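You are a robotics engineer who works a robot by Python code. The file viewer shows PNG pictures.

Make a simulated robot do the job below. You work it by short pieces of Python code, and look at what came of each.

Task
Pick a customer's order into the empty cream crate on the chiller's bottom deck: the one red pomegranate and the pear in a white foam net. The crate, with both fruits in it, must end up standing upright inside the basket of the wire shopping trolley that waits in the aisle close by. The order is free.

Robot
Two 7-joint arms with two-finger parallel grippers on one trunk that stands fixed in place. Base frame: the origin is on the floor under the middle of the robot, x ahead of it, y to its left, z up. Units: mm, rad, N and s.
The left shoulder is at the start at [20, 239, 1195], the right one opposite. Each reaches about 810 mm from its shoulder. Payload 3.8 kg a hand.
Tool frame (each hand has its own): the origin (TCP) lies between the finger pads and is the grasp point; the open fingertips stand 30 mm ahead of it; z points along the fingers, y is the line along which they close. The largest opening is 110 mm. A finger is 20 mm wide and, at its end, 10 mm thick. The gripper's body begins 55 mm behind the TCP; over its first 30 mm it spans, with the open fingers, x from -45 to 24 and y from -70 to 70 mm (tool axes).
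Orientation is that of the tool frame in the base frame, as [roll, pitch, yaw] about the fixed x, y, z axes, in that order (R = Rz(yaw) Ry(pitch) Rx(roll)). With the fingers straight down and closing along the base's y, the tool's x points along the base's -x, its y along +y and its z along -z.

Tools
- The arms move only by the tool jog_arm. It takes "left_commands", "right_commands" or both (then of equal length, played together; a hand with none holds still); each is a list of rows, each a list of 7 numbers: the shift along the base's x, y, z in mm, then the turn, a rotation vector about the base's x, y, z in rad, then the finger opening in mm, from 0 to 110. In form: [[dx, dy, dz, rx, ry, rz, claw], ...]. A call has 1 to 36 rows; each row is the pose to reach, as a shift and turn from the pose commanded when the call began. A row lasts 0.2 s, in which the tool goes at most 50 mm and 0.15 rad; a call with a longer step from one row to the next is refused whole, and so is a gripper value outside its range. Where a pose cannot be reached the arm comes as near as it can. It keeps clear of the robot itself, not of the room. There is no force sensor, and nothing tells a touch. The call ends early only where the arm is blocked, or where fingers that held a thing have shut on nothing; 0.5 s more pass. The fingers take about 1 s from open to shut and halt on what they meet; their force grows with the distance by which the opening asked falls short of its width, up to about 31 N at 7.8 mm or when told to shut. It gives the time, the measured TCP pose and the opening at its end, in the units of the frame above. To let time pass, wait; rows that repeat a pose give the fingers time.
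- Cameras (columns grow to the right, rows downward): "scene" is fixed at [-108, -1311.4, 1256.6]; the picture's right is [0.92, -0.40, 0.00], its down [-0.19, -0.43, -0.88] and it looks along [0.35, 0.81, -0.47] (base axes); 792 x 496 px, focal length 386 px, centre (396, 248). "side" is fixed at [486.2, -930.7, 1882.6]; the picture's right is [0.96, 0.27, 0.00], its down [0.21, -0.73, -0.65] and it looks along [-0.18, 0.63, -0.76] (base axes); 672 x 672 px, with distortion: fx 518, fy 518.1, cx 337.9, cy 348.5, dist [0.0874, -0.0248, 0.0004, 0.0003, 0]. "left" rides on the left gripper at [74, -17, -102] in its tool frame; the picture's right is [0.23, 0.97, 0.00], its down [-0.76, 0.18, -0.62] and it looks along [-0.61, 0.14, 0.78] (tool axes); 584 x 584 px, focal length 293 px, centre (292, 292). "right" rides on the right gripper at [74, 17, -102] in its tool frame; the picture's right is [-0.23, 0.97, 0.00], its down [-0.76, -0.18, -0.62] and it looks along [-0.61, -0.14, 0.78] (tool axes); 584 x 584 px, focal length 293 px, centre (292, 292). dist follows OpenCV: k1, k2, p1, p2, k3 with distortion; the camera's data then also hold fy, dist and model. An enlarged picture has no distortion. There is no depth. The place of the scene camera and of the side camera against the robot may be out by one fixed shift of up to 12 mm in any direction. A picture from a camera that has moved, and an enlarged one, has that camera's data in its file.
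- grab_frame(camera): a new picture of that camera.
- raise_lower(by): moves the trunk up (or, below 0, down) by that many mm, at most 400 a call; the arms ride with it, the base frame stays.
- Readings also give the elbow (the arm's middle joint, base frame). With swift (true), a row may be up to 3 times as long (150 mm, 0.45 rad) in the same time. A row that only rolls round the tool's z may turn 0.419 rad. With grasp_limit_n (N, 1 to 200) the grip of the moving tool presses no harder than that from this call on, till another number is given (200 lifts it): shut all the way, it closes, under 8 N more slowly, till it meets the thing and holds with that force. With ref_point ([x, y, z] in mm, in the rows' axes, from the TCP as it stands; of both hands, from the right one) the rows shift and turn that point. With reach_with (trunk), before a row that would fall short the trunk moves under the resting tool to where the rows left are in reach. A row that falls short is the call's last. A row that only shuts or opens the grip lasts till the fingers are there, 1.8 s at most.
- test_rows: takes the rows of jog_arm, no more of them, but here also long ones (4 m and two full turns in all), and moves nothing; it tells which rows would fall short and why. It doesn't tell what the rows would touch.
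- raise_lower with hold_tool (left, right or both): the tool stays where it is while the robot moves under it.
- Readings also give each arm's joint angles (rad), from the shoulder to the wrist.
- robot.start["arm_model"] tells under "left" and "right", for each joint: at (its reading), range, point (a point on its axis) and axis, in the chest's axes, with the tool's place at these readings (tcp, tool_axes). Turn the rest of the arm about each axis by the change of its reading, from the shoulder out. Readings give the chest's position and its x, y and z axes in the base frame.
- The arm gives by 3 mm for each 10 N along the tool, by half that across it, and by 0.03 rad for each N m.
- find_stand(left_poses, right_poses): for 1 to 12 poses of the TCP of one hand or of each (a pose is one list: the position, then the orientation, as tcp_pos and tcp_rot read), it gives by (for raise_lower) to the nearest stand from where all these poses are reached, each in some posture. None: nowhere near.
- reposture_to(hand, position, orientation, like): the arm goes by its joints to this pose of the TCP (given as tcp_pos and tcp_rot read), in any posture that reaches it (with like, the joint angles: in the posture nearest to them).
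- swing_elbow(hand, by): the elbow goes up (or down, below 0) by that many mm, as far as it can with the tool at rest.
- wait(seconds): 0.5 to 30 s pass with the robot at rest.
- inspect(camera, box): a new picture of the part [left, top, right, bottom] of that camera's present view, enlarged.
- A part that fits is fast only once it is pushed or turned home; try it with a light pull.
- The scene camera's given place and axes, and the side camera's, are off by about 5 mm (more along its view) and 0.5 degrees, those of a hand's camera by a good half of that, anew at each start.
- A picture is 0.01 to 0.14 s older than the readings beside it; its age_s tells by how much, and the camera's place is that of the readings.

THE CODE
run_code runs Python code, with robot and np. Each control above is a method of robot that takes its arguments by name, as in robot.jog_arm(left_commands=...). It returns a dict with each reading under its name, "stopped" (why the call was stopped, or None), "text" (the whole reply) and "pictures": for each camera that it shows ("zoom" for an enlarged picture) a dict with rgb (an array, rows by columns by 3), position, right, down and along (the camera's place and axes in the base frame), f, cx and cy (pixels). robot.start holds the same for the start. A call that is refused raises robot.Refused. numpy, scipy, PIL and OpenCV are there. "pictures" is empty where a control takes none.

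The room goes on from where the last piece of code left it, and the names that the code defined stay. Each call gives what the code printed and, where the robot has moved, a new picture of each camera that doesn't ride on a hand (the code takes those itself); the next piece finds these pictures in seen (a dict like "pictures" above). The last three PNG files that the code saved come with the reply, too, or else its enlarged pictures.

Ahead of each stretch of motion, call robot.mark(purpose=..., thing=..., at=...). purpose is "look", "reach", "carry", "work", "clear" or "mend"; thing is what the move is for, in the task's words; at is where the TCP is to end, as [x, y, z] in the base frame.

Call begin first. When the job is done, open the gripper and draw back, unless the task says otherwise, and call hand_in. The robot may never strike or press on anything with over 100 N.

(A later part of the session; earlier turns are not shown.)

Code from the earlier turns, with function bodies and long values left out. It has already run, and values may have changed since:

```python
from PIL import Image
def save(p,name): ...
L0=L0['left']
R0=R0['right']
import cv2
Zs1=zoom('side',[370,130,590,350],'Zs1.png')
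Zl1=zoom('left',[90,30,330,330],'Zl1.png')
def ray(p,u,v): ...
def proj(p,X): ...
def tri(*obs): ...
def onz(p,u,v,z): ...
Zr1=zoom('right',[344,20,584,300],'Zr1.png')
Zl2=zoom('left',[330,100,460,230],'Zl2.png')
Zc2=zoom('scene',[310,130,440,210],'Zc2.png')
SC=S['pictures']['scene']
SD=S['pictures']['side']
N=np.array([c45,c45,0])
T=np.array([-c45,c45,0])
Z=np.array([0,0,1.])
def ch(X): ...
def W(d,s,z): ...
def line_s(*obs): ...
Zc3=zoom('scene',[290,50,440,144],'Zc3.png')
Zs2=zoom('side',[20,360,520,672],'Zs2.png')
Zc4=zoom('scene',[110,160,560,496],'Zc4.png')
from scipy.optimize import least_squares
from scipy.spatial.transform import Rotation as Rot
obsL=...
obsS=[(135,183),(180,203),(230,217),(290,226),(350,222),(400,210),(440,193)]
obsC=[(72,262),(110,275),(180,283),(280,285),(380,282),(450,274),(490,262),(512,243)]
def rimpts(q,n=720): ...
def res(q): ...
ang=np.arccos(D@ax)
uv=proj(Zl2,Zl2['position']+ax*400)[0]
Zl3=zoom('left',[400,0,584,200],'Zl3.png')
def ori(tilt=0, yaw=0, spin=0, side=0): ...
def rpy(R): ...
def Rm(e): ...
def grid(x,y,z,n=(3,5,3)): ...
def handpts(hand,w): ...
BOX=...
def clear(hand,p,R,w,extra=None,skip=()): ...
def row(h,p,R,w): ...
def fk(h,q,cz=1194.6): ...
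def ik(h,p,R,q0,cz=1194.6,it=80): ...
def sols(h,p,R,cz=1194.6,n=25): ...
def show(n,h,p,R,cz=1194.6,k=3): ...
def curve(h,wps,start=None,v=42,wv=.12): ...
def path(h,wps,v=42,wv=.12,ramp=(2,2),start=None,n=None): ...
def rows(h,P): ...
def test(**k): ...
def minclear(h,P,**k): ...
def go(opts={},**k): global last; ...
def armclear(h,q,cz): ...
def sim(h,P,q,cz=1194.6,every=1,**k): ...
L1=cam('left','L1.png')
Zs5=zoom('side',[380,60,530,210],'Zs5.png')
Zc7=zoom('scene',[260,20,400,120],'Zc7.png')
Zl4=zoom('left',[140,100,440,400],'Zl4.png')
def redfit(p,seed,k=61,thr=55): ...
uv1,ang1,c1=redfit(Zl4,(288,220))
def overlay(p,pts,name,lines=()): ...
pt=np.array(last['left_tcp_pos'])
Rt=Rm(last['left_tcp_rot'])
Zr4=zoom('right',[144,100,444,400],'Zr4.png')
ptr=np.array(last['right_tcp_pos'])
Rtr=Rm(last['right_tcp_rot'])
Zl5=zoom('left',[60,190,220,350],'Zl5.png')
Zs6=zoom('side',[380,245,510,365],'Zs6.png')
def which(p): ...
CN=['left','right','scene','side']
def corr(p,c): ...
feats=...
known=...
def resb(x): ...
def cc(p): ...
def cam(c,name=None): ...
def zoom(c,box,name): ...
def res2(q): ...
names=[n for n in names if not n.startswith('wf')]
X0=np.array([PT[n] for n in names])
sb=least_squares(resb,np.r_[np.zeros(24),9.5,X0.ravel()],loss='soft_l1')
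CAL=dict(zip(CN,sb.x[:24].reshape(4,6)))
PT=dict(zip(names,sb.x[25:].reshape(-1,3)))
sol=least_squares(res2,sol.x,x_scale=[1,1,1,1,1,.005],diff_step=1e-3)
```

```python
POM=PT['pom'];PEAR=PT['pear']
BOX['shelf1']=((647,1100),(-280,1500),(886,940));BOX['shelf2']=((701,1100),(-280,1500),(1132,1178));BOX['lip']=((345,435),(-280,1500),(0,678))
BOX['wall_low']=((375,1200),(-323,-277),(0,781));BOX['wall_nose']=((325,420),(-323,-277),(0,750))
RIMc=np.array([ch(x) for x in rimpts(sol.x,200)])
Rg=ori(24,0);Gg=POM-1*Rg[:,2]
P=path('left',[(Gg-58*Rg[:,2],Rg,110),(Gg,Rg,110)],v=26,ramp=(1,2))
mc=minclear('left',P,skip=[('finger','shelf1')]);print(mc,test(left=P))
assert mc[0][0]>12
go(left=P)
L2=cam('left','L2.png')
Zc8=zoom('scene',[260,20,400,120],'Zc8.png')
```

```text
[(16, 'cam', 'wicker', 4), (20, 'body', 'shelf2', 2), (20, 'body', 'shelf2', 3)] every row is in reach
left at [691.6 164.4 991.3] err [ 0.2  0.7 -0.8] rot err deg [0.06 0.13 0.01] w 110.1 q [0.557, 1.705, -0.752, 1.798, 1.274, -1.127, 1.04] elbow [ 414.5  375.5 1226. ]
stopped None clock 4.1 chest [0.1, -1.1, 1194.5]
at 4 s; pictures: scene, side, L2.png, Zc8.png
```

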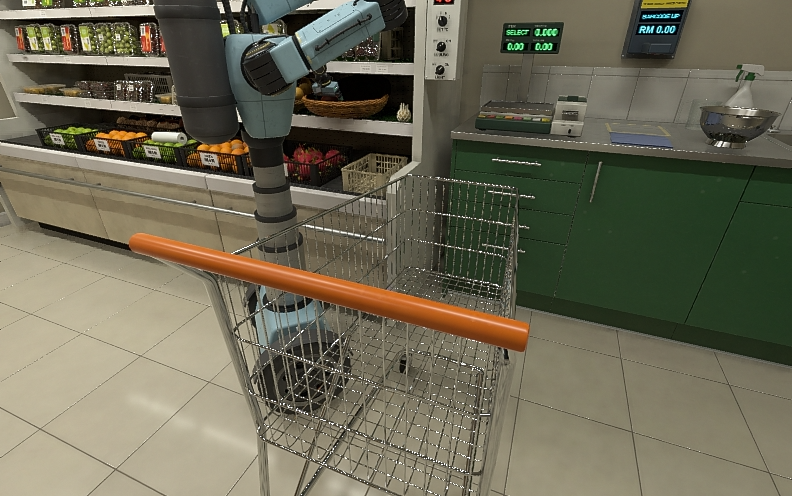

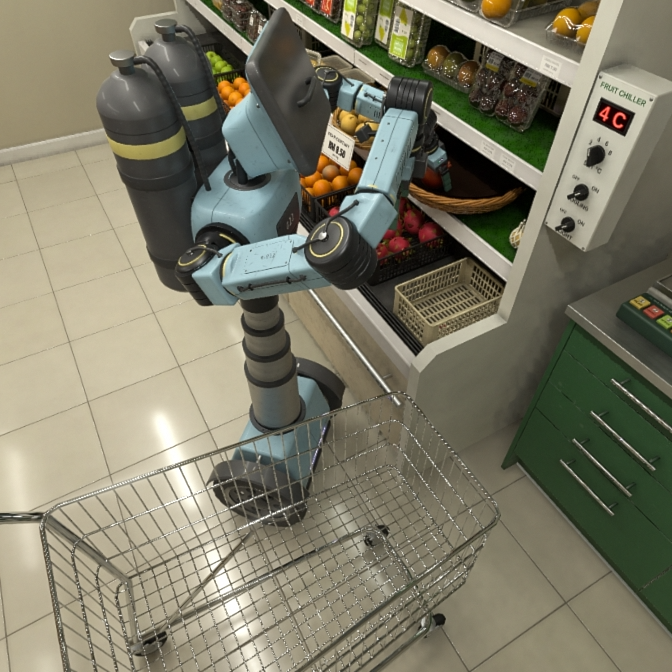

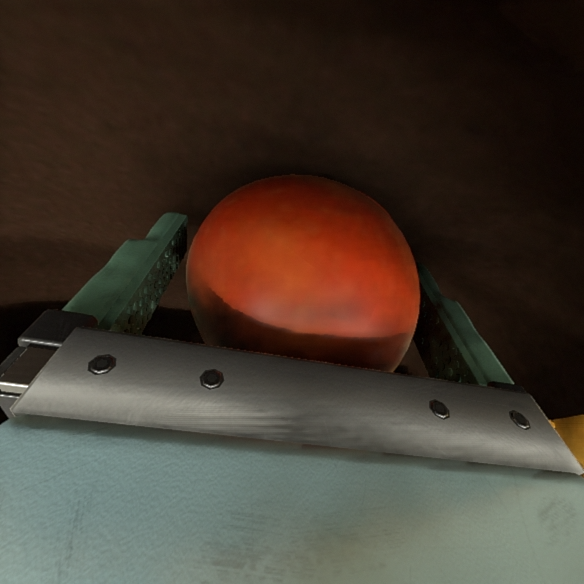

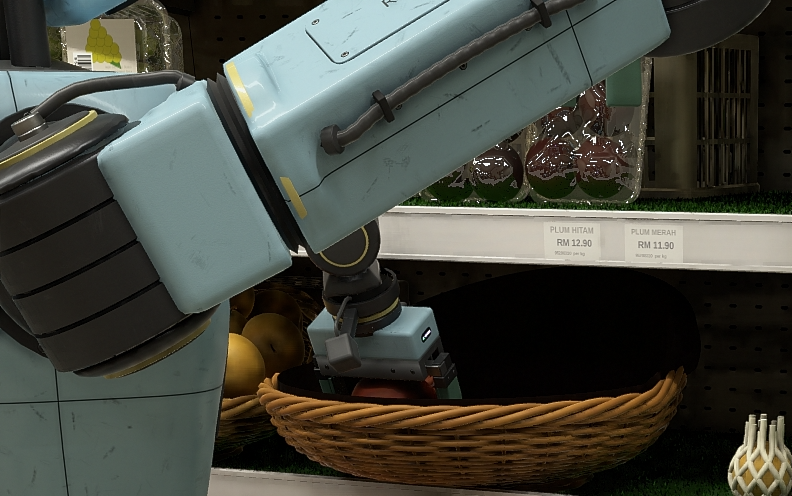

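```python
go(dict(grasp_limit_n=20),left=[(Gg,Rg,0)])
L3=cam('left','L3.png')
for o in(((Zs6,441,226),(Zr1,473,237)),((Zl1,296,85),(Zr1,323,89)),((Zs6,69,369),(Zc2,204,373))):
    X,e=tri(*[(cc(p),u,v) for p,u,v in o]);print(ch(X),e)
PLg=W(622,-116,716)
load=np.array([[0,0,0,48.]])
P=path('left',[(W(655,160,1068),Rg,0),(W(590,90,1098),Rg,0),(W(535,-50,1065),Rg,0),(W(535,-116,950),Rg,0),(W(575,-116,825),Rg,0),(PLg-28*Rg[:,2],Rg,0)])
print(test(left=P+[(PLg,Rg,0)]));q=sim('left',[(p,R,92) for p,R,w in P+[(PLg,Rg,0)]],last['left_joint angles'],extra=load,skip=[('finger','shelf1')])
```

```text
left at [691.7 164.5 991.4] err [ 0.2  0.7 -0.7] rot err deg [-0.01  0.06 -0.03] w 92.1 q [0.559, 1.707, -0.752, 1.798, 1.276, -1.126, 1.04] elbow [ 414.5  375.5 1226. ]
stopped None clock 5.1 chest [0.2, -1.1, 1194.5]
[734.  -31.1 656.4] [3.4, 3.4]
[467.6 -39.1 700.2] [5.6, 5.6]
[439.9 -25.8 667.5] [2.6, 2.6]
every row is in reach
0 [ 687.5  163.7 1005.3] [ 0.57  1.73 -0.74  1.82  1.29 -1.15  1.04] 0.001 ((65, 'shelf2'), array([ 411.5,  380.9, 1232.4])) (17, 'load', 'shelf1')
1 [ 678.   163.  1031.2] [ 0.6   1.77 -0.71  1.86  1.34 -1.19  1.04] 0.0 ((78, 'shelf2'), array([ 404.7,  385.5, 1244.1])) (17, 'body', 'shelf2')
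2 [ 656.7  160.3 1066.4] [ 0.63  1.83 -0.67  1.94  1.4  -1.26  1.06] 0.0 ((108, 'shelf2'), array([ 392.2,  392.6, 1261.5])) (26, 'body', 'shelf2')
3 [ 627.6  140.  1086. ] [ 0.65  1.84 -0.59  2.05  1.41 -1.35  1.15] 0.0 ((140, 'shelf2'), array([ 390.9,  393.1, 1263.8])) (37, 'load', 'wicker')
4 [ 602.4  108.8 1096. ] [ 0.62  1.74 -0.46  2.13  1.38 -1.51  1.26] 0.001 ((158, 'sign'), array([ 407.6,  382.8, 1243.5])) (32, 'load', 'wicker')
5 [ 580.7   73.7 1097.3] [ 0.61  1.5  -0.3   2.18  1.28 -1.77  1.34] 0.0 ((105, 'sign'), array([ 438.8,  352.9, 1185.3])) (26, 'load', 'wicker')
6 [ 562.1   37.  1092.3] [ 0.75  1.27 -0.37  2.21  1.17 -1.99  1.41] 0.0 ((92, 'sign'), array([ 463.4,  305.7, 1136.2])) (23, 'load', 'wicker')
7 [ 546.6   -0.4 1083.7] [ 1.02  1.21 -0.71  2.21  1.17 -1.98  1.54] 0.0 ((102, 'wicker'), array([ 478.8,  276.7, 1145. ])) (27, 'load', 'wicker')
8 [ 536.1  -38.1 1070.7] [ 1.12  1.1  -0.86  2.18  1.13 -1.99  1.62] 0.0 ((81, 'wicker'), array([ 490.4,  240.1, 1139.4])) (35, 'finger', 'wicker')
9 [ 535.   -71.5 1046.9] [ 1.1   1.   -0.92  2.11  1.04 -1.98  1.64] 0.0 ((60, 'wicker'), array([ 494.1,  209. , 1123.4])) (38, 'finger', 'wicker')
10 [ 535.   -95.6 1013.3] [ 1.07  0.93 -0.97  2.06  0.95 -1.93  1.65] 0.0 ((44, 'wicker'), array([ 492.6,  190.5, 1106.9])) (55, 'finger', 'wicker')
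11 [ 535.  -112.   975.4] [ 1.02  0.89 -1.03  2.    0.87 -1.86  1.66] 0.0 ((33, 'wicker'), array([ 488.5,  179.7, 1090.3])) (62, 'body', 'wicker')
12 [ 536.2 -116.   934.4] [ 0.96  0.87 -1.07  1.96  0.8  -1.77  1.67] 0.0 ((28, 'wicker'), array([ 482.8,  180.3, 1075.1])) (57, 'body', 'wicker')
13 [ 546.9 -116.   894.5] [ 0.9   0.86 -1.1   1.88  0.74 -1.67  1.65] 0.0 ((26, 'wicker'), array([ 477.3,  182.9, 1062.7])) (52, 'load', 'shelf1')
14 [ 562.4 -116.   856.1] [ 0.86  0.85 -1.13  1.77  0.69 -1.56  1.62] 0.0 ((26, 'wicker'), array([ 472.2,  182. , 1051.5])) (42, 'load', 'shelf1')
15 [ 577.8 -116.   817.6] [ 0.82  0.82 -1.15  1.65  0.65 -1.45  1.59] 0.0 ((26, 'wicker'), array([ 466.5,  177.1, 1039.9])) (49, 'load', 'shelf1')
16 [ 593.5 -116.   779.3] [ 0.8   0.77 -1.17  1.51  0.62 -1.34  1.56] 0.0 ((28, 'wicker'), array([ 460.2,  168.1, 1027.8])) (48, 'body', 'shelf1')
17 [ 604.8 -116.   754.1] [ 0.78  0.73 -1.18  1.4   0.61 -1.26  1.53] 0.0 ((30, 'wicker'), array([ 455.5,  159.3, 1019.7])) (47, 'body', 'shelf1')
18 [ 610.6 -116.   741.6] [ 0.78  0.71 -1.19  1.34  0.6  -1.22  1.51] 0.0 ((32, 'wicker'), array([ 452.9,  153.9, 1015.7])) (47, 'body', 'shelf1')
19 [ 622. -116.  716.] [ 0.77  0.66 -1.19  1.2   0.6  -1.14  1.47] 0.0 ((37, 'wicker'), array([ 446.8,  140.9, 1007.4])) (50, 'wrist', 'shelf1')
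at 5 s; pictures: scene, side, L3.png
```

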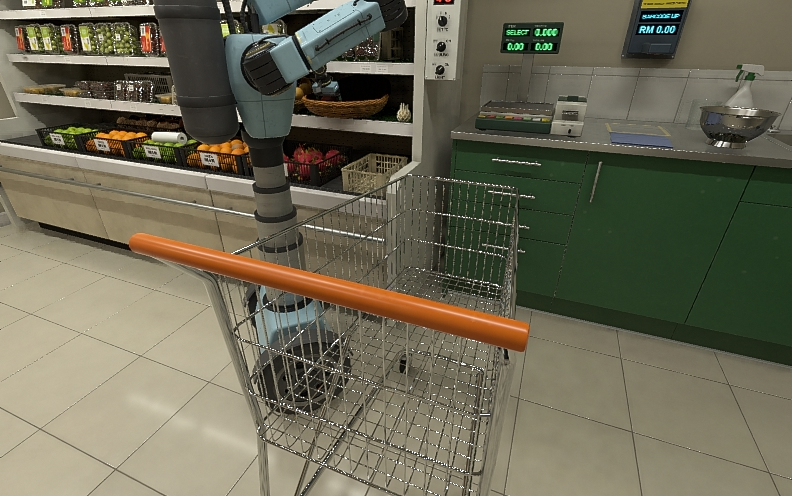

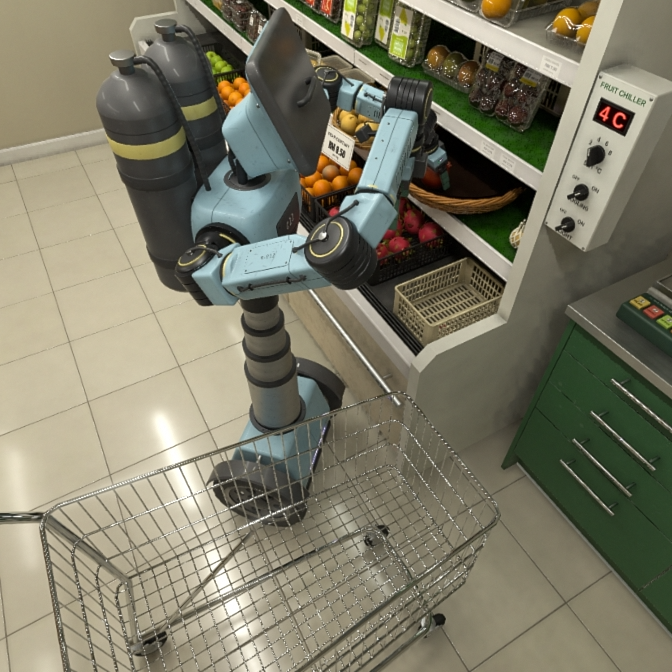

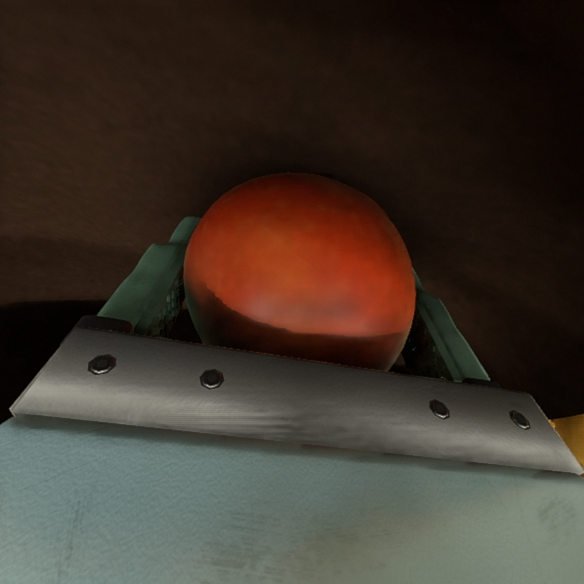

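```python
P=path('left',[(W(655,160,1068),Rg,0),(W(592,90,1100),ori(18),0),(W(535,-50,1068),ori(14),0),(W(525,-116,950),ori(22),0),(W(572,-116,828),Rg,0),(PLg-32*Rg[:,2],Rg,0)])
print(test(left=P));q=sim('left',[(p,R,92) for p,R,w in P],last['left_joint angles'],extra=load,skip=[('finger','shelf1'),('load','shelf1')])
assert minclear('left',[(p,R,92) for p,R,w in P],extra=load,skip=[('finger','shelf1'),('load','shelf1')])[0][0]>14 and test(left=P).startswith('every')
def armmin(h,P,q,cz):
    m=[]
    for p in P:
        q,e=ik(h,p[0],p[1],q,cz);m.append(armclear(h,q,cz)[0])
    return min(m)
robot.mark(purpose='carry',thing='red pomegranate',at=[float(x) for x in PLg])
r=go(left=P[:10]);rest=P[10:]
m=armmin('left',rest,r['left_joint angles'],r['chest position'][2]);print(m)
if r['stopped'] is None and m[0]>18 and r['left_width']>85:
    go(left=rest);rest=None
L4=cam('left','L4.png')
Zs7=zoom('side',[370,215,520,365],'Zs7.png')
Zc9=zoom('scene',[290,100,440,205],'Zc9.png')
```

```text
every row is in reach
0 [ 687.4  163.7 1005.3] [ 0.57  1.73 -0.74  1.82  1.29 -1.15  1.04] 0.001 ((65, 'shelf2'), array([ 411.5,  380.9, 1232.5])) (20, 'body', 'shelf2')
1 [ 677.7  163.  1031.2] [ 0.6   1.77 -0.71  1.86  1.34 -1.19  1.04] 0.0 ((78, 'shelf2'), array([ 404.5,  385.5, 1244.3])) (17, 'body', 'shelf2')
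2 [ 656.5  160.2 1066.6] [ 0.63  1.83 -0.67  1.94  1.4  -1.26  1.06] 0.0 ((109, 'shelf2'), array([ 392.1,  392.6, 1261.7])) (26, 'body', 'shelf2')
3 [ 628.2  139.6 1087.2] [ 0.64  1.81 -0.57  2.02  1.44 -1.39  1.13] 0.0 ((135, 'shelf2'), array([ 394.7,  391. , 1259.2])) (38, 'load', 'shelf2')
4 [ 603.6  108.  1098. ] [ 0.62  1.68 -0.4   2.06  1.43 -1.6   1.21] 0.001 ((142, 'sign'), array([ 416.9,  375.9, 1229. ])) (35, 'load', 'wicker')
5 [ 582.2   72.6 1099.3] [ 0.65  1.41 -0.27  2.09  1.33 -1.9   1.28] 0.0 ((93, 'sign'), array([ 449. ,  336.6, 1163.2])) (28, 'load', 'wicker')
6 [ 564.4   35.4 1094.3] [ 0.87  1.28 -0.48  2.1   1.31 -1.99  1.39] 0.0 ((99, 'sign'), array([ 467.9,  300.8, 1146.5])) (24, 'load', 'wicker')
7 [ 549.3   -2.3 1085.8] [ 1.09  1.21 -0.74  2.09  1.33 -1.97  1.5 ] 0.0 ((104, 'wicker'), array([ 481.7,  271.9, 1151.5])) (28, 'load', 'wicker')
8 [ 537.3  -39.9 1072.9] [ 1.13  1.09 -0.82  2.06  1.29 -1.99  1.57] 0.001 ((81, 'wicker'), array([ 491.8,  235.9, 1141. ])) (37, 'finger', 'wicker')
9 [ 531.1  -72.5 1048.6] [ 1.12  0.99 -0.88  2.03  1.2  -1.97  1.62] 0.0 ((61, 'wicker'), array([ 495.1,  206.8, 1125.9])) (45, 'finger', 'wicker')
10 [ 527.6  -95.9 1014.6] [ 1.08  0.93 -0.95  2.02  1.07 -1.92  1.65] 0.0 ((46, 'wicker'), array([ 493.4,  189.5, 1109.3])) (61, 'load', 'wicker')
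11 [ 525.5 -111.9  976.4] [ 1.03  0.89 -1.02  2.    0.94 -1.86  1.68] 0.0 ((34, 'wicker'), array([ 489.2,  179.1, 1092.1])) (66, 'body', 'wicker')
12 [ 526.3 -116.   935.4] [ 0.96  0.87 -1.07  1.97  0.83 -1.78  1.69] 0.0 ((28, 'wicker'), array([ 483.4,  179.6, 1076.3])) (63, 'body', 'wicker')
13 [ 539.2 -116.   896. ] [ 0.91  0.87 -1.11  1.9   0.75 -1.68  1.67] 0.0 ((26, 'wicker'), array([ 478. ,  182.7, 1064.2])) (65, 'body', 'wicker')
14 [ 557.5 -116.   858.7] [ 0.87  0.85 -1.14  1.79  0.7  -1.57  1.64] 0.0 ((26, 'wicker'), array([ 473.2,  182.2, 1053.7])) (71, 'body', 'shelf1')
15 [ 574.9 -116.   821. ] [ 0.83  0.82 -1.17  1.67  0.66 -1.46  1.61] 0.0 ((26, 'wicker'), array([ 467.9,  177.7, 1042.5])) (53, 'body', 'shelf1')
16 [ 591.6 -116.   782.9] [ 0.81  0.78 -1.18  1.52  0.63 -1.35  1.57] 0.0 ((27, 'wicker'), array([ 461.8,  169. , 1030.6])) (49, 'body', 'shelf1')
17 [ 603.1 -116.   757.8] [ 0.79  0.74 -1.19  1.41  0.61 -1.27  1.54] 0.0 ((29, 'wicker'), array([ 457.2,  160.4, 1022.5])) (47, 'body', 'shelf1')
18 [ 609.  -116.   745.2] [ 0.79  0.72 -1.2   1.35  0.61 -1.23  1.52] 0.0 ((31, 'wicker'), array([ 454.6,  155.3, 1018.4])) (47, 'body', 'shelf1')
left at [ 531.1  -71.5 1048.2] err [ 0.   1.  -0.4] rot err deg [-0.01  0.05 -0.09] w 92.0 q [1.264, 1.047, -1.077, 2.037, 1.26, -1.874, 1.655] elbow [ 496.7  219.1 1153.6]
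stopped None clock 7.6 chest [-0.0, 0.0, 1195.0]
(22, 'wicker')
left at [ 608.5 -115.5  744.3] err [-0.4  0.5 -0.9] rot err deg [ 0.06 -0.11 -0.  ] w 92.0 q [0.888, 0.745, -1.375, 1.354, 0.681, -1.175, 1.6] elbow [ 464.8  150.7 1035.5]
stopped None clock 9.7 chest [0.3, 0.0, 1194.5]
at 10 s; pictures: scene, side, L4.png, Zs7.png, Zc9.png
```

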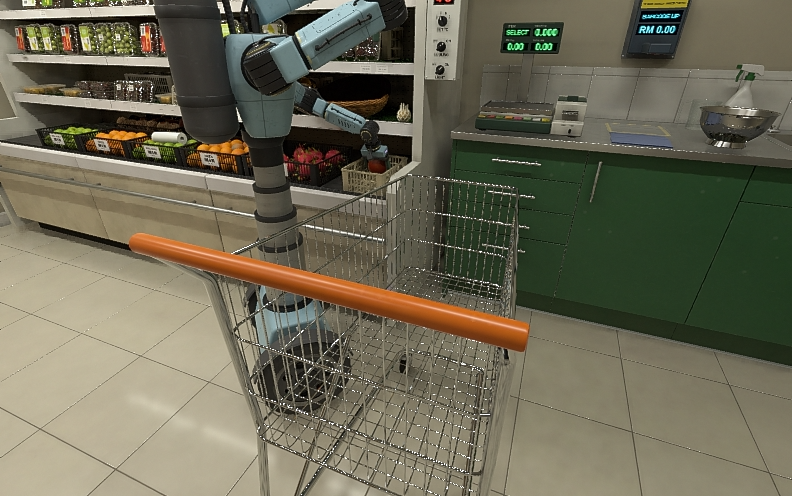

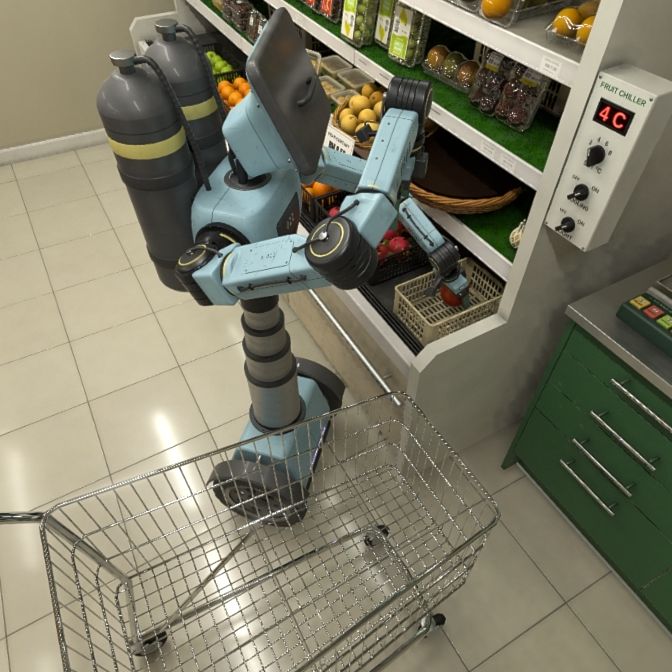

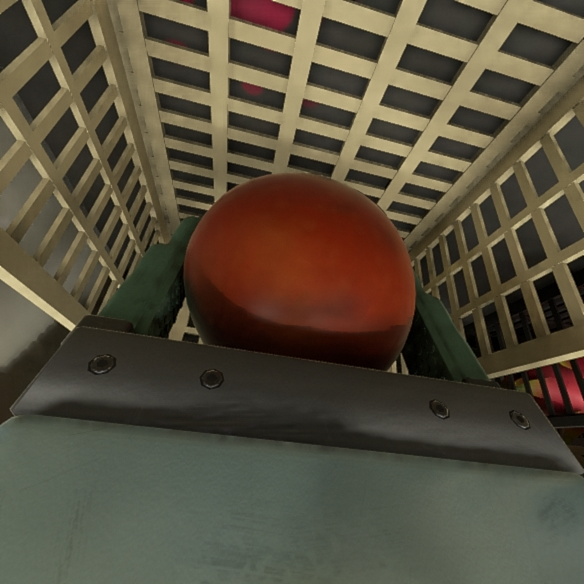

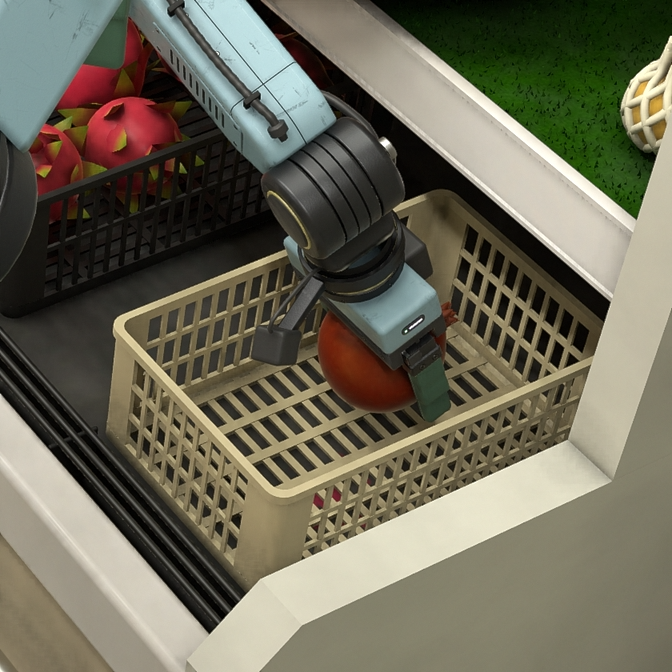

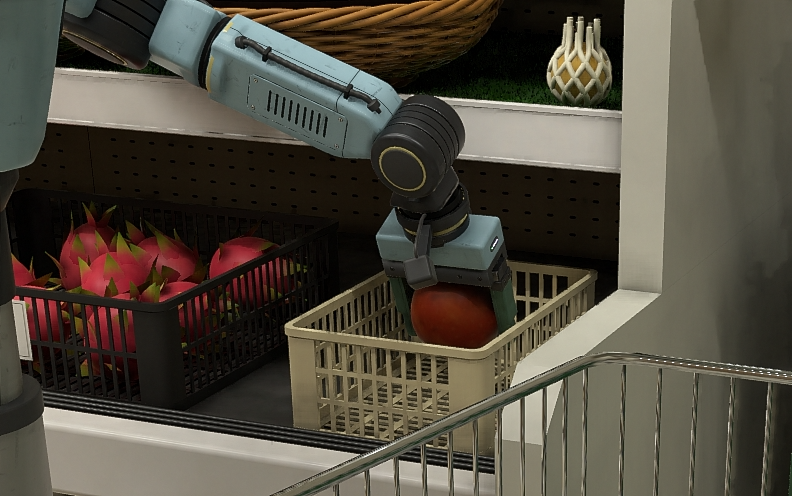

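```python
def rect(p,X):
    uv=proj(p,X.reshape(-1,3)).reshape(X.shape[0],X.shape[1],2).astype(np.float32)
    return cv2.remap(p['rgb'],uv[...,0],uv[...,1],cv2.INTER_LINEAR)
def planez(d,s,z,step=.5):
    D,Sg=np.meshgrid(np.arange(*d,step),np.arange(*s,step),indexing='ij');return D[...,None]*N+Sg[...,None]*T+z*Z
def ncc(a,b): a=a.astype(float).mean(2);b=b.astype(float).mean(2);a-=a.mean();b-=b.mean();return (a*b).sum()/np.sqrt((a*a).sum()*(b*b).sum())
for z in range(654,682,2):
    X=planez((530,610),(-200,-35),z);a=rect(L4,X)
    pr=lambda im: im.mean(0,keepdims=True)
    print(z,[round(ncc(a,rect(cc(p),X)),2) for p in(Zr1,Zl1)],[round(ncc(pr(a),pr(rect(cc(p),X))),2) for p in(Zr1,Zl1)],round(ncc(rect(cc(Zr1),X),rect(cc(Zl1),X)),2))
X=planez((440,745),(-220,-10),666,.8)
Image.fromarray(np.hstack([rect(p,X) for p in(L4,cc(Zr1),cc(Zl1),cc(Zs6))])).save('o1.png')
pt=np.array(last['left_tcp_pos']);Rt=Rm(last['left_tcp_rot'])
D=np.array([ray(L4,*x)[1] for x in[(200,340),(186,290),(188,245),(212,208),(250,182),(295,173),(340,182),(380,207),(405,245),(415,295),(408,342)]]);a=np.linalg.lstsq(D,np.ones(len(D)),rcond=None)[0];ax=a/np.linalg.norm(a);an=np.arccos(D@ax)
Xc=L4['position']+ax*46.3/np.sin(an.mean());print(ch(Xc),ch(Xc-pt),46.3*np.sin(an)/np.sin(an.mean()))
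```

```text
654 [np.float64(0.51), np.float64(0.31)] [np.float64(0.65), np.float64(0.33)] 0.75
656 [np.float64(0.54), np.float64(0.24)] [np.float64(0.67), np.float64(0.44)] 0.66
658 [np.float64(0.55), np.float64(0.16)] [np.float64(0.69), np.float64(0.55)] 0.52
660 [np.float64(0.55), np.float64(0.05)] [np.float64(0.69), np.float64(0.64)] 0.35
662 [np.float64(0.55), np.float64(-0.09)] [np.float64(0.67), np.float64(0.63)] 0.15
664 [np.float64(0.52), np.float64(-0.19)] [np.float64(0.61), np.float64(0.6)] -0.07
666 [np.float64(0.49), np.float64(-0.24)] [np.float64(0.55), np.float64(0.55)] -0.28
668 [np.float64(0.44), np.float64(-0.23)] [np.float64(0.49), np.float64(0.49)] -0.42
670 [np.float64(0.38), np.float64(-0.17)] [np.float64(0.43), np.float64(0.4)] -0.47
672 [np.float64(0.32), np.float64(-0.09)] [np.float64(0.37), np.float64(0.3)] -0.43
674 [np.float64(0.26), np.float64(-0.0)] [np.float64(0.31), np.float64(0.2)] -0.33
676 [np.float64(0.2), np.float64(0.05)] [np.float64(0.26), np.float64(0.13)] -0.2
678 [np.float64(0.14), np.float64(0.07)] [np.float64(0.2), np.float64(0.09)] -0.06
680 [np.float64(0.08), np.float64(0.06)] [np.float64(0.15), np.float64(0.07)] 0.07
[ 608.7 -117.   742. ] [ 0.2 -1.5 -2.3] [44.93 45.45 47.59 47.3  46.78 46.13 45.56 45.76 45.62 46.17 47.98]
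at 10 s; pictures: o1.png
```

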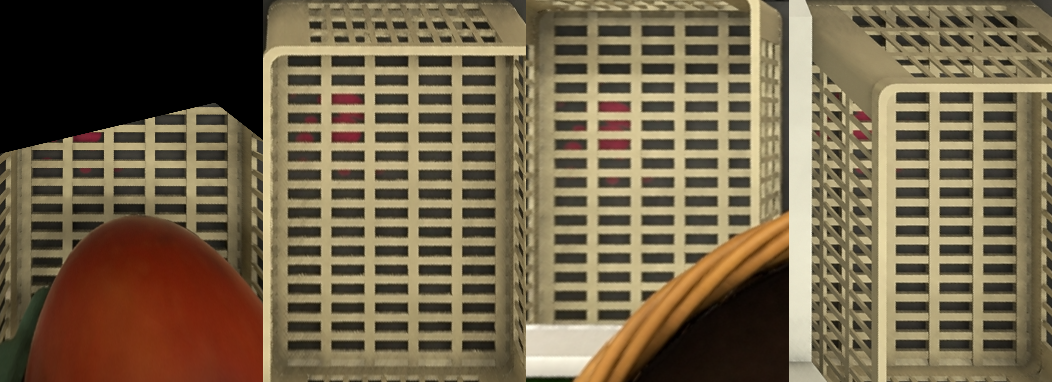

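```python
def pitch(p,z):
    X=planez((562,606),(-200,-34),z,.25);g=rect(p,X)[...,1].astype(float).mean(0);g-=np.polyval(np.polyfit(np.arange(len(g)),g,2),np.arange(len(g)))
    g=np.gradient(cv2.GaussianBlur(g[None],(0,0),4)[0])
    lags=np.arange(380,460);c=[np.corrcoef(g[:-l],g[l:])[0,1] for l in lags];return lags[np.argmax(c)]*.25/3
for z in(654,657,660):print(z,[round(float(pitch(p,z)),2) for p in(L4,cc(Zr1),cc(Zl1))])
# the fruit's lowest point, from the far cameras
for p in(Zs7,Zc9):
    print(proj(p,[Xc,pt]),46.3*p['f']/((Xc-p['position'])@p['along']))
```

```text
654 [35.92, 35.5, 35.67]
657 [35.17, 35.33, 35.5]
660 [34.5, 35.25, 35.25]
[[380.94 349.46]
 [379.99 345.99]] 64.93783573722459
[[456.22 315.65]
 [454.76 313.29]] 46.78559524295503
at 10 s; pictures: none, as the robot has not moved
```

```python
for n,o in dict(cam=((Zs7,275,347),(Zc9,420,272)),knee=((Zs7,313,281),(Zc9,425,219))).items():
    X,e=tri(*o);print(n,Rt.T@(X-pt),e)
PLg=W(622,-116,704.3)
robot.mark(purpose='carry',thing='red pomegranate',at=[float(x) for x in PLg])
go(left=path('left',[(PLg,Rg,0)],v=18,ramp=(1,2)))
robot.mark(purpose='clear',thing='red pomegranate',at=[float(x) for x in PLg])
go(left=[(PLg,Rg,108)])
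L5=cam('left','L5.png')
Zs8=zoom('side',[370,215,520,365],'Zs8.png')
```

```text
cam [  79.74  -21.68 -115.02] [0.8, 0.8]
knee [  36.76  -14.84 -140.59] [1.4, 1.4]
left at [ 622.5 -116.1  705.6] err [ 0.5 -0.1  1.3] rot err deg [ 0.07 -0.19  0.2 ] w 92.0 q [0.85, 0.663, -1.372, 1.155, 0.667, -1.058, 1.546] elbow [ 454.7  132.  1020.2]
stopped None clock 10.7 chest [-0.1, -0.3, 1194.6]
left at [ 622.7 -115.   704.4] err [0.7 1.  0.1] rot err deg [ 0.03 -0.3   0.04] w 107.9 q [0.848, 0.663, -1.372, 1.157, 0.665, -1.056, 1.55] elbow [ 456.3  132.3 1018.7]
stopped None clock 11.3 chest [-0.0, -0.2, 1194.6]
at 12 s; pictures: scene, side, L5.png, Zs8.png
```

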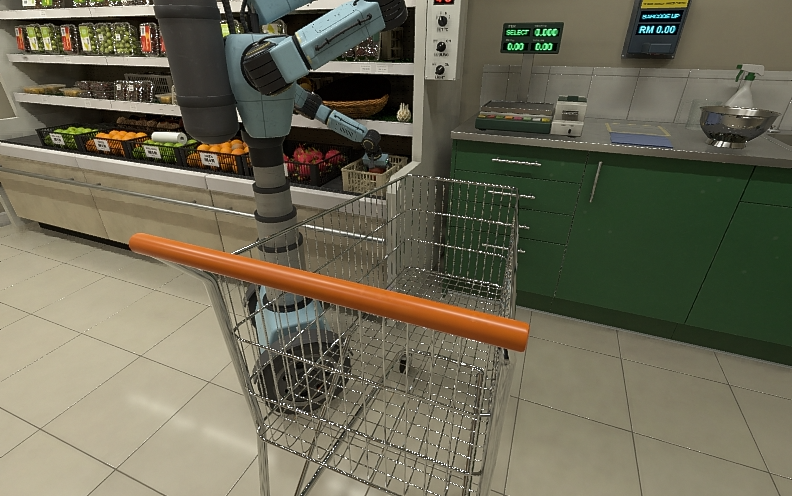

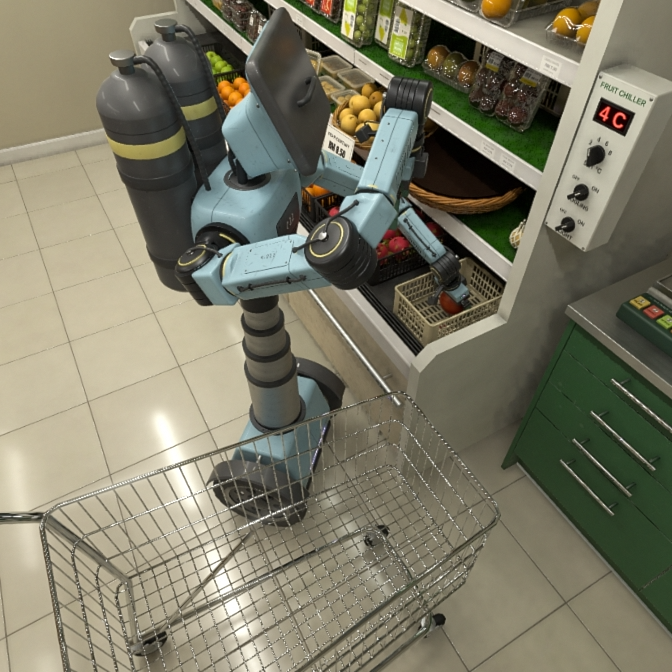

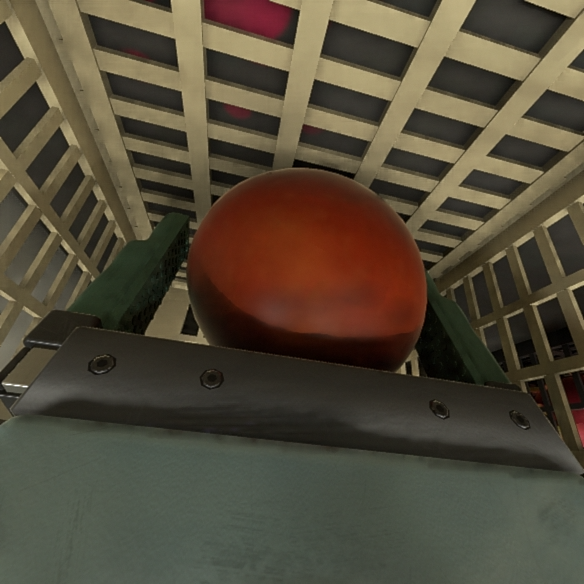

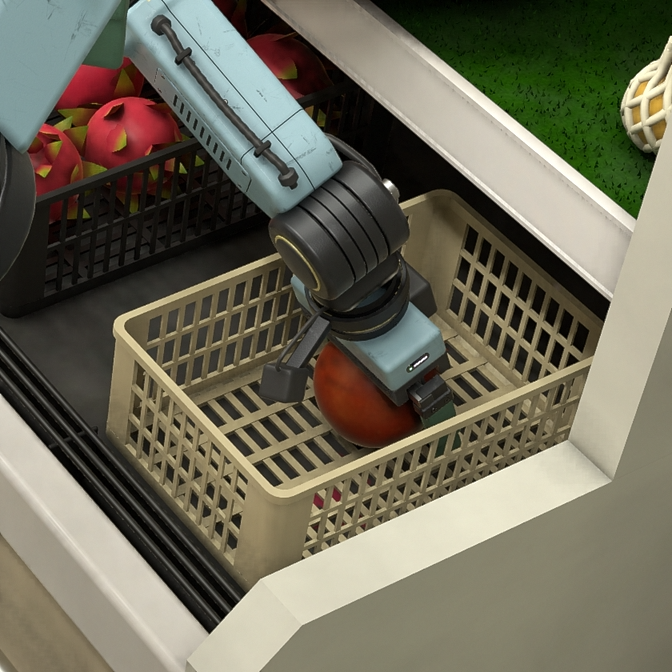

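```python
for tilt in(34,36,38):
    for yaw in(-5,-12,-18):
        R=ori(tilt,yaw);print('pear',tilt,yaw,clear('left',PEAR-10*R[:,2],R,84,skip=[('finger','shelf1')]))
Rp=ori(36,-12);Gp=PEAR-10*Rp[:,2];PRE=Gp-78*Rp[:,2];print(ch(PRE),ch(Gp))
P=path('left',[(W(598,-116,790),Rg,108),(W(565,-135,900),ori(26,-3),92),(W(590,-165,995),ori(32,-9),86),(PRE,Rp,86)])
print(test(left=P+[(Gp,Rp,86)]));q=sim('left',P+[(Gp,Rp,86)],last['left_joint angles'])
```

```text
pear 34 -5 [(13, 'body', 'wall_up'), (19, 'finger', 'wall_up'), (21, 'wrist', 'shelf2')]
pear 34 -12 [(14, 'body', 'wall_up'), (19, 'wrist', 'shelf2'), (23, 'finger', 'wall_up')]
pear 34 -18 [(16, 'body', 'wall_up'), (16, 'wrist', 'shelf2'), (26, 'body', 'wicker')]
pear 36 -5 [(13, 'body', 'wall_up'), (19, 'finger', 'wall_up'), (28, 'wrist', 'shelf2')]
pear 36 -12 [(14, 'body', 'wall_up'), (23, 'finger', 'wall_up'), (26, 'wrist', 'shelf2')]
pear 36 -18 [(17, 'body', 'wall_up'), (23, 'wrist', 'shelf2'), (26, 'body', 'wicker')]
pear 38 -5 [(13, 'body', 'wall_up'), (20, 'finger', 'wall_up'), (34, 'wrist', 'shelf2')]
pear 38 -12 [(15, 'body', 'wall_up'), (23, 'finger', 'wall_up'), (32, 'body', 'wicker')]
pear 38 -18 [(17, 'body', 'wall_up'), (26, 'body', 'wicker'), (27, 'finger', 'wall_up')]
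[ 689.5 -183.7 1025.4] [ 734.3 -193.2  962.3]
every row is in reach
0 [ 618.3 -116.   717.8] [ 0.86  0.69 -1.37  1.22  0.67 -1.1   1.56] 0.0 ((26, 'wicker'), array([ 458.3,  138.4, 1025. ])) (54, 'body', 'shelf1')
1 [ 610.9 -116.   744.6] [ 0.88  0.74 -1.36  1.35  0.68 -1.18  1.59] 0.0 ((23, 'wicker'), array([ 465.2,  150.3, 1035.9])) (46, 'body', 'shelf1')
2 [ 599.5 -116.   784.9] [ 0.92  0.8  -1.34  1.5   0.7  -1.29  1.62] 0.0 ((21, 'wicker'), array([ 473.4,  164. , 1051.7])) (41, 'body', 'shelf1')
3 [ 585.7 -118.7  824.3] [ 0.96  0.84 -1.33  1.63  0.73 -1.39  1.64] 0.0 ((24, 'wicker'), array([ 479.5,  171.7, 1065.7])) (42, 'body', 'shelf1')
4 [ 571.4 -126.3  862.8] [ 1.01  0.86 -1.31  1.74  0.75 -1.49  1.66] 0.0 ((27, 'wicker'), array([ 484.5,  171.9, 1077.8])) (56, 'body', 'shelf1')
5 [ 565.  -135.7  902.9] [ 1.07  0.86 -1.29  1.81  0.78 -1.58  1.64] 0.0 ((31, 'wicker'), array([ 489.5,  167.3, 1091.1])) (57, 'finger', 'shelf1')
6 [ 570.  -146.5  943. ] [ 1.14  0.85 -1.27  1.83  0.81 -1.63  1.59] 0.0 ((39, 'wicker'), array([ 494.3,  160.5, 1105.8])) (49, 'finger', 'shelf1')
7 [ 581.7 -159.1  981. ] [ 1.21  0.84 -1.25  1.81  0.81 -1.66  1.52] 0.0 ((48, 'wicker'), array([ 498.2,  152.1, 1120.7])) (40, 'finger', 'shelf1')
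8 [ 609.1 -171.7 1008.5] [ 1.27  0.82 -1.24  1.73  0.81 -1.63  1.42] 0.0 ((57, 'wicker'), array([ 500.6,  143.7, 1132.9])) (43, 'body', 'wall_up')
9 [ 648.1 -179.  1021.3] [ 1.31  0.8  -1.24  1.6   0.8  -1.56  1.3 ] 0.0 ((63, 'wicker'), array([ 501.7,  136.5, 1140.4])) (28, 'body', 'wall_up')
10 [ 675.6 -182.3 1024.9] [ 1.32  0.78 -1.24  1.49  0.8  -1.5   1.22] 0.0 ((66, 'wicker'), array([ 501.8,  130. , 1143.5])) (25, 'body', 'wall_up')
11 [ 689.5 -183.7 1025.4] [ 1.33  0.77 -1.24  1.43  0.8  -1.46  1.18] 0.0 ((67, 'wicker'), array([ 501.6,  126. , 1144.6])) (15, 'body', 'shelf2')
12 [ 734.3 -193.2  962.3] [ 1.27  0.68 -1.27  1.14  0.76 -1.25  1.09] 0.001 ((45, 'shelf2'), array([ 493.7,   98.8, 1122.9])) (-8, 'finger', 'shelf1')
at 12 s; pictures: scene, side
```

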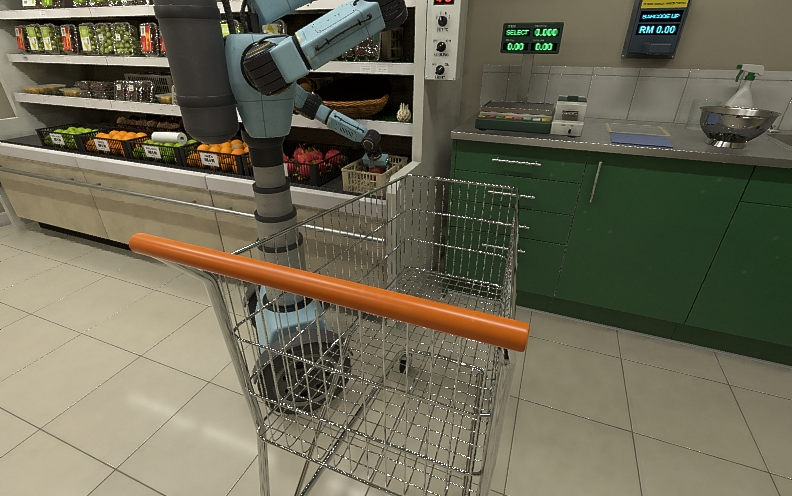

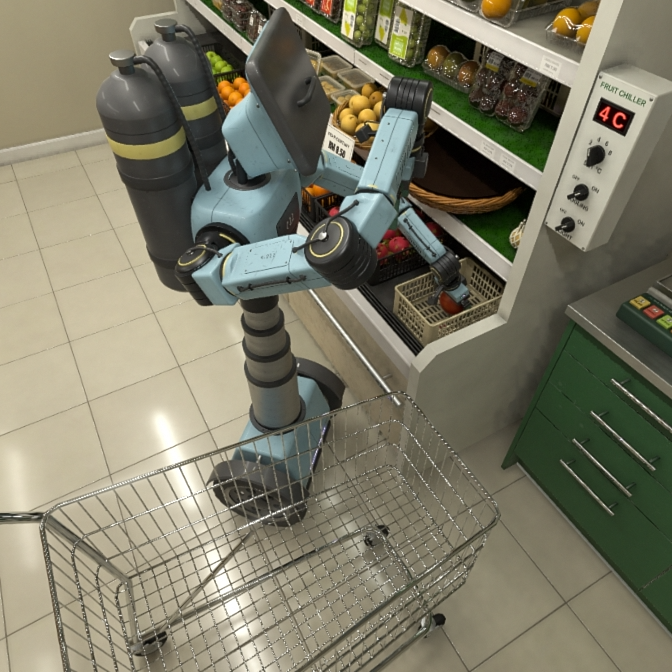

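```python
PRE=W(668,-179,1006)
P=path('left',[(W(594,-116,790),Rg,108),(W(565,-135,900),ori(27,-3),92),(W(590,-163,985),ori(33,-9),86),(PRE,Rp,86)])
print(test(left=P),minclear('left',P),armmin('left',P,last['left_joint angles'],1194.6))
assert minclear('left',P)[0][0]>18
robot.mark(purpose='reach',thing='pear in a white foam net',at=[float(x) for x in Gp])
go(left=P)
L6=cam('left','L6.png')
Zl6=zoom('left',[170,150,420,400],'Zl6.png')
Zc10=zoom('scene',[320,60,470,200],'Zc10.png')
```

```text
every row is in reach [(29, 'body', 'wall_up', 11), (30, 'body', 'wall_up', 10), (32, 'finger', 'shelf1', 9)] (22, 'wicker')
left at [ 668.6 -178.4 1004.2] err [ 0.6  0.6 -1.8] rot err deg [-0.02  0.08 -0.06] w 85.8 q [1.288, 0.801, -1.255, 1.527, 0.773, -1.473, 1.26] elbow [ 502.3  136.3 1133. ]
stopped None clock 14.4 chest [0.7, 1.3, 1194.8]
at 14 s; pictures: scene, side, L6.png, Zl6.png, Zc10.png
```

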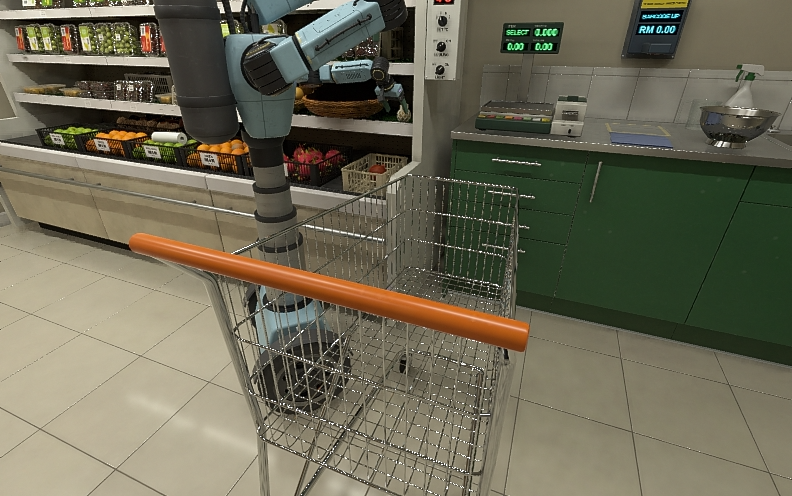

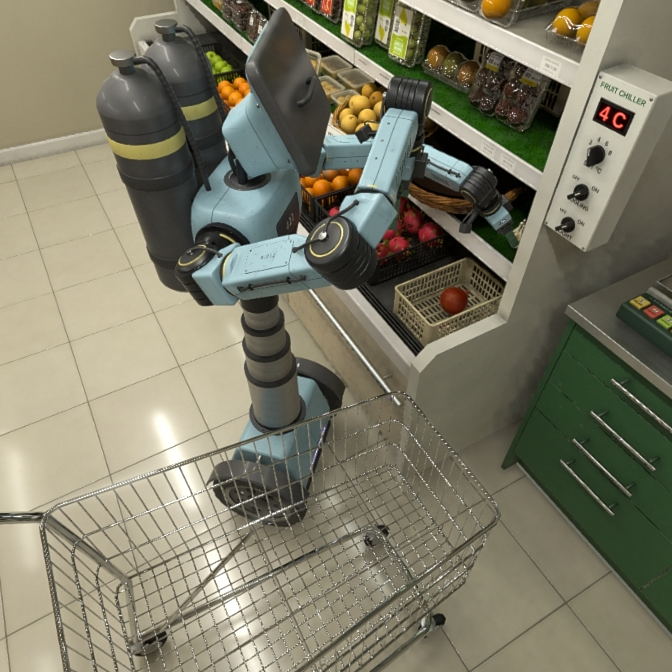

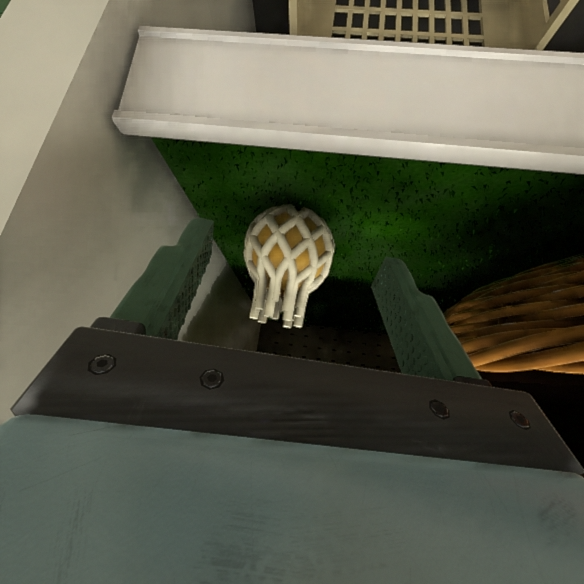

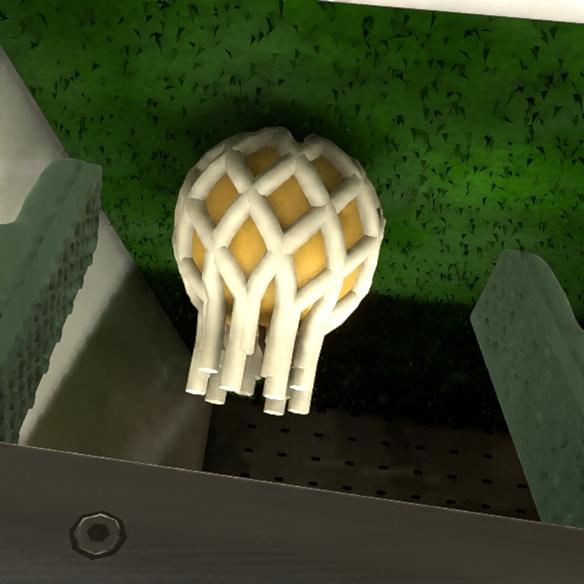

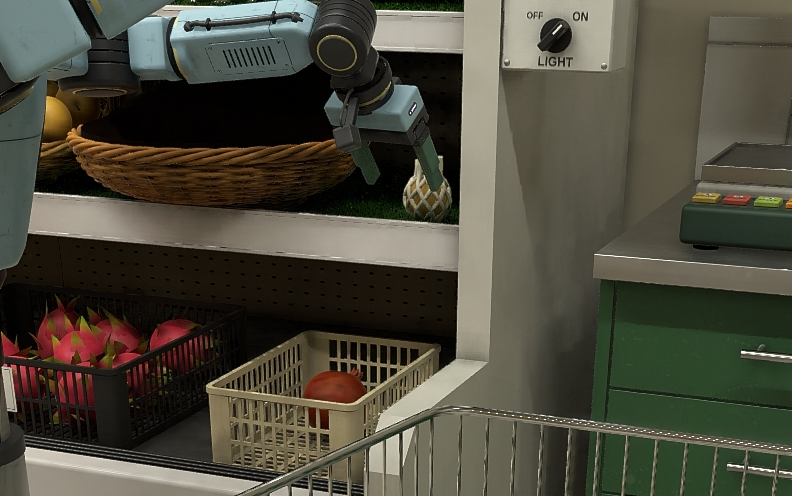

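```python
X,e=tri((Zl6,278,232),(cc(Zc3),601,350),(cc(Zr1),520,501),(cc(Zl1),307,499));print(ch(X),e, 210/Zl6['f']*((X-Zl6['position'])@Zl6['along']))
o,d=ray(Zl6,278,232);X=o+d*((X-o)@d);print(ch(X))
assert np.linalg.norm(X-PEAR)<7
PEAR=X;Gp=PEAR-9*Rp[:,2]+1.5*Z
P=path('left',[(Gp,Rp,86)],v=24,ramp=(1,2));mc=minclear('left',P,skip=[('finger','shelf1')]);print(mc,test(left=P))
assert mc[0][0]>10
robot.mark(purpose='reach',thing='pear in a white foam net',at=[float(x) for x in Gp])
r=go(left=P)
if r['stopped'] is None and np.linalg.norm(np.array(r['left_tcp_pos'])-Gp)<4:
    go(dict(grasp_limit_n=12),left=[(Gp,Rp,0)])
L7=cam('left','L7.png')
Zc11=zoom('scene',[320,60,470,200],'Zc11.png')
Zs9=zoom('side',[370,215,520,365],'Zs9.png')
```

```text
[ 740.1 -194.1  954. ] [1.4, 0.3, 0.7, 0.7] 64.21112192605536
[ 740.1 -192.7  953.6]
[(16, 'body', 'wall_up', 4), (17, 'body', 'wall_up', 3), (20, 'body', 'wall_up', 2)] every row is in reach
left at [ 735.1 -190.2  961. ] err [ 0.2  1.4 -1.3] rot err deg [ 0.01  0.03 -0.  ] w 85.8 q [1.283, 0.688, -1.297, 1.145, 0.78, -1.241, 1.103] elbow [ 494.1  102.8 1125.2]
stopped None clock 15.9 chest [0.8, 1.2, 1194.3]
left at [ 735.  -191.3  962.4] err [0.1 0.3 0.1] rot err deg [ 0.01  0.03 -0.  ] w 60.5 q [1.283, 0.688, -1.295, 1.147, 0.78, -1.243, 1.103] elbow [ 494.8   98.6 1126.9]
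stopped None clock 17.6 chest [0.8, 1.3, 1194.3]
at 18 s; pictures: scene, side, L7.png, Zc11.png, Zs9.png
```

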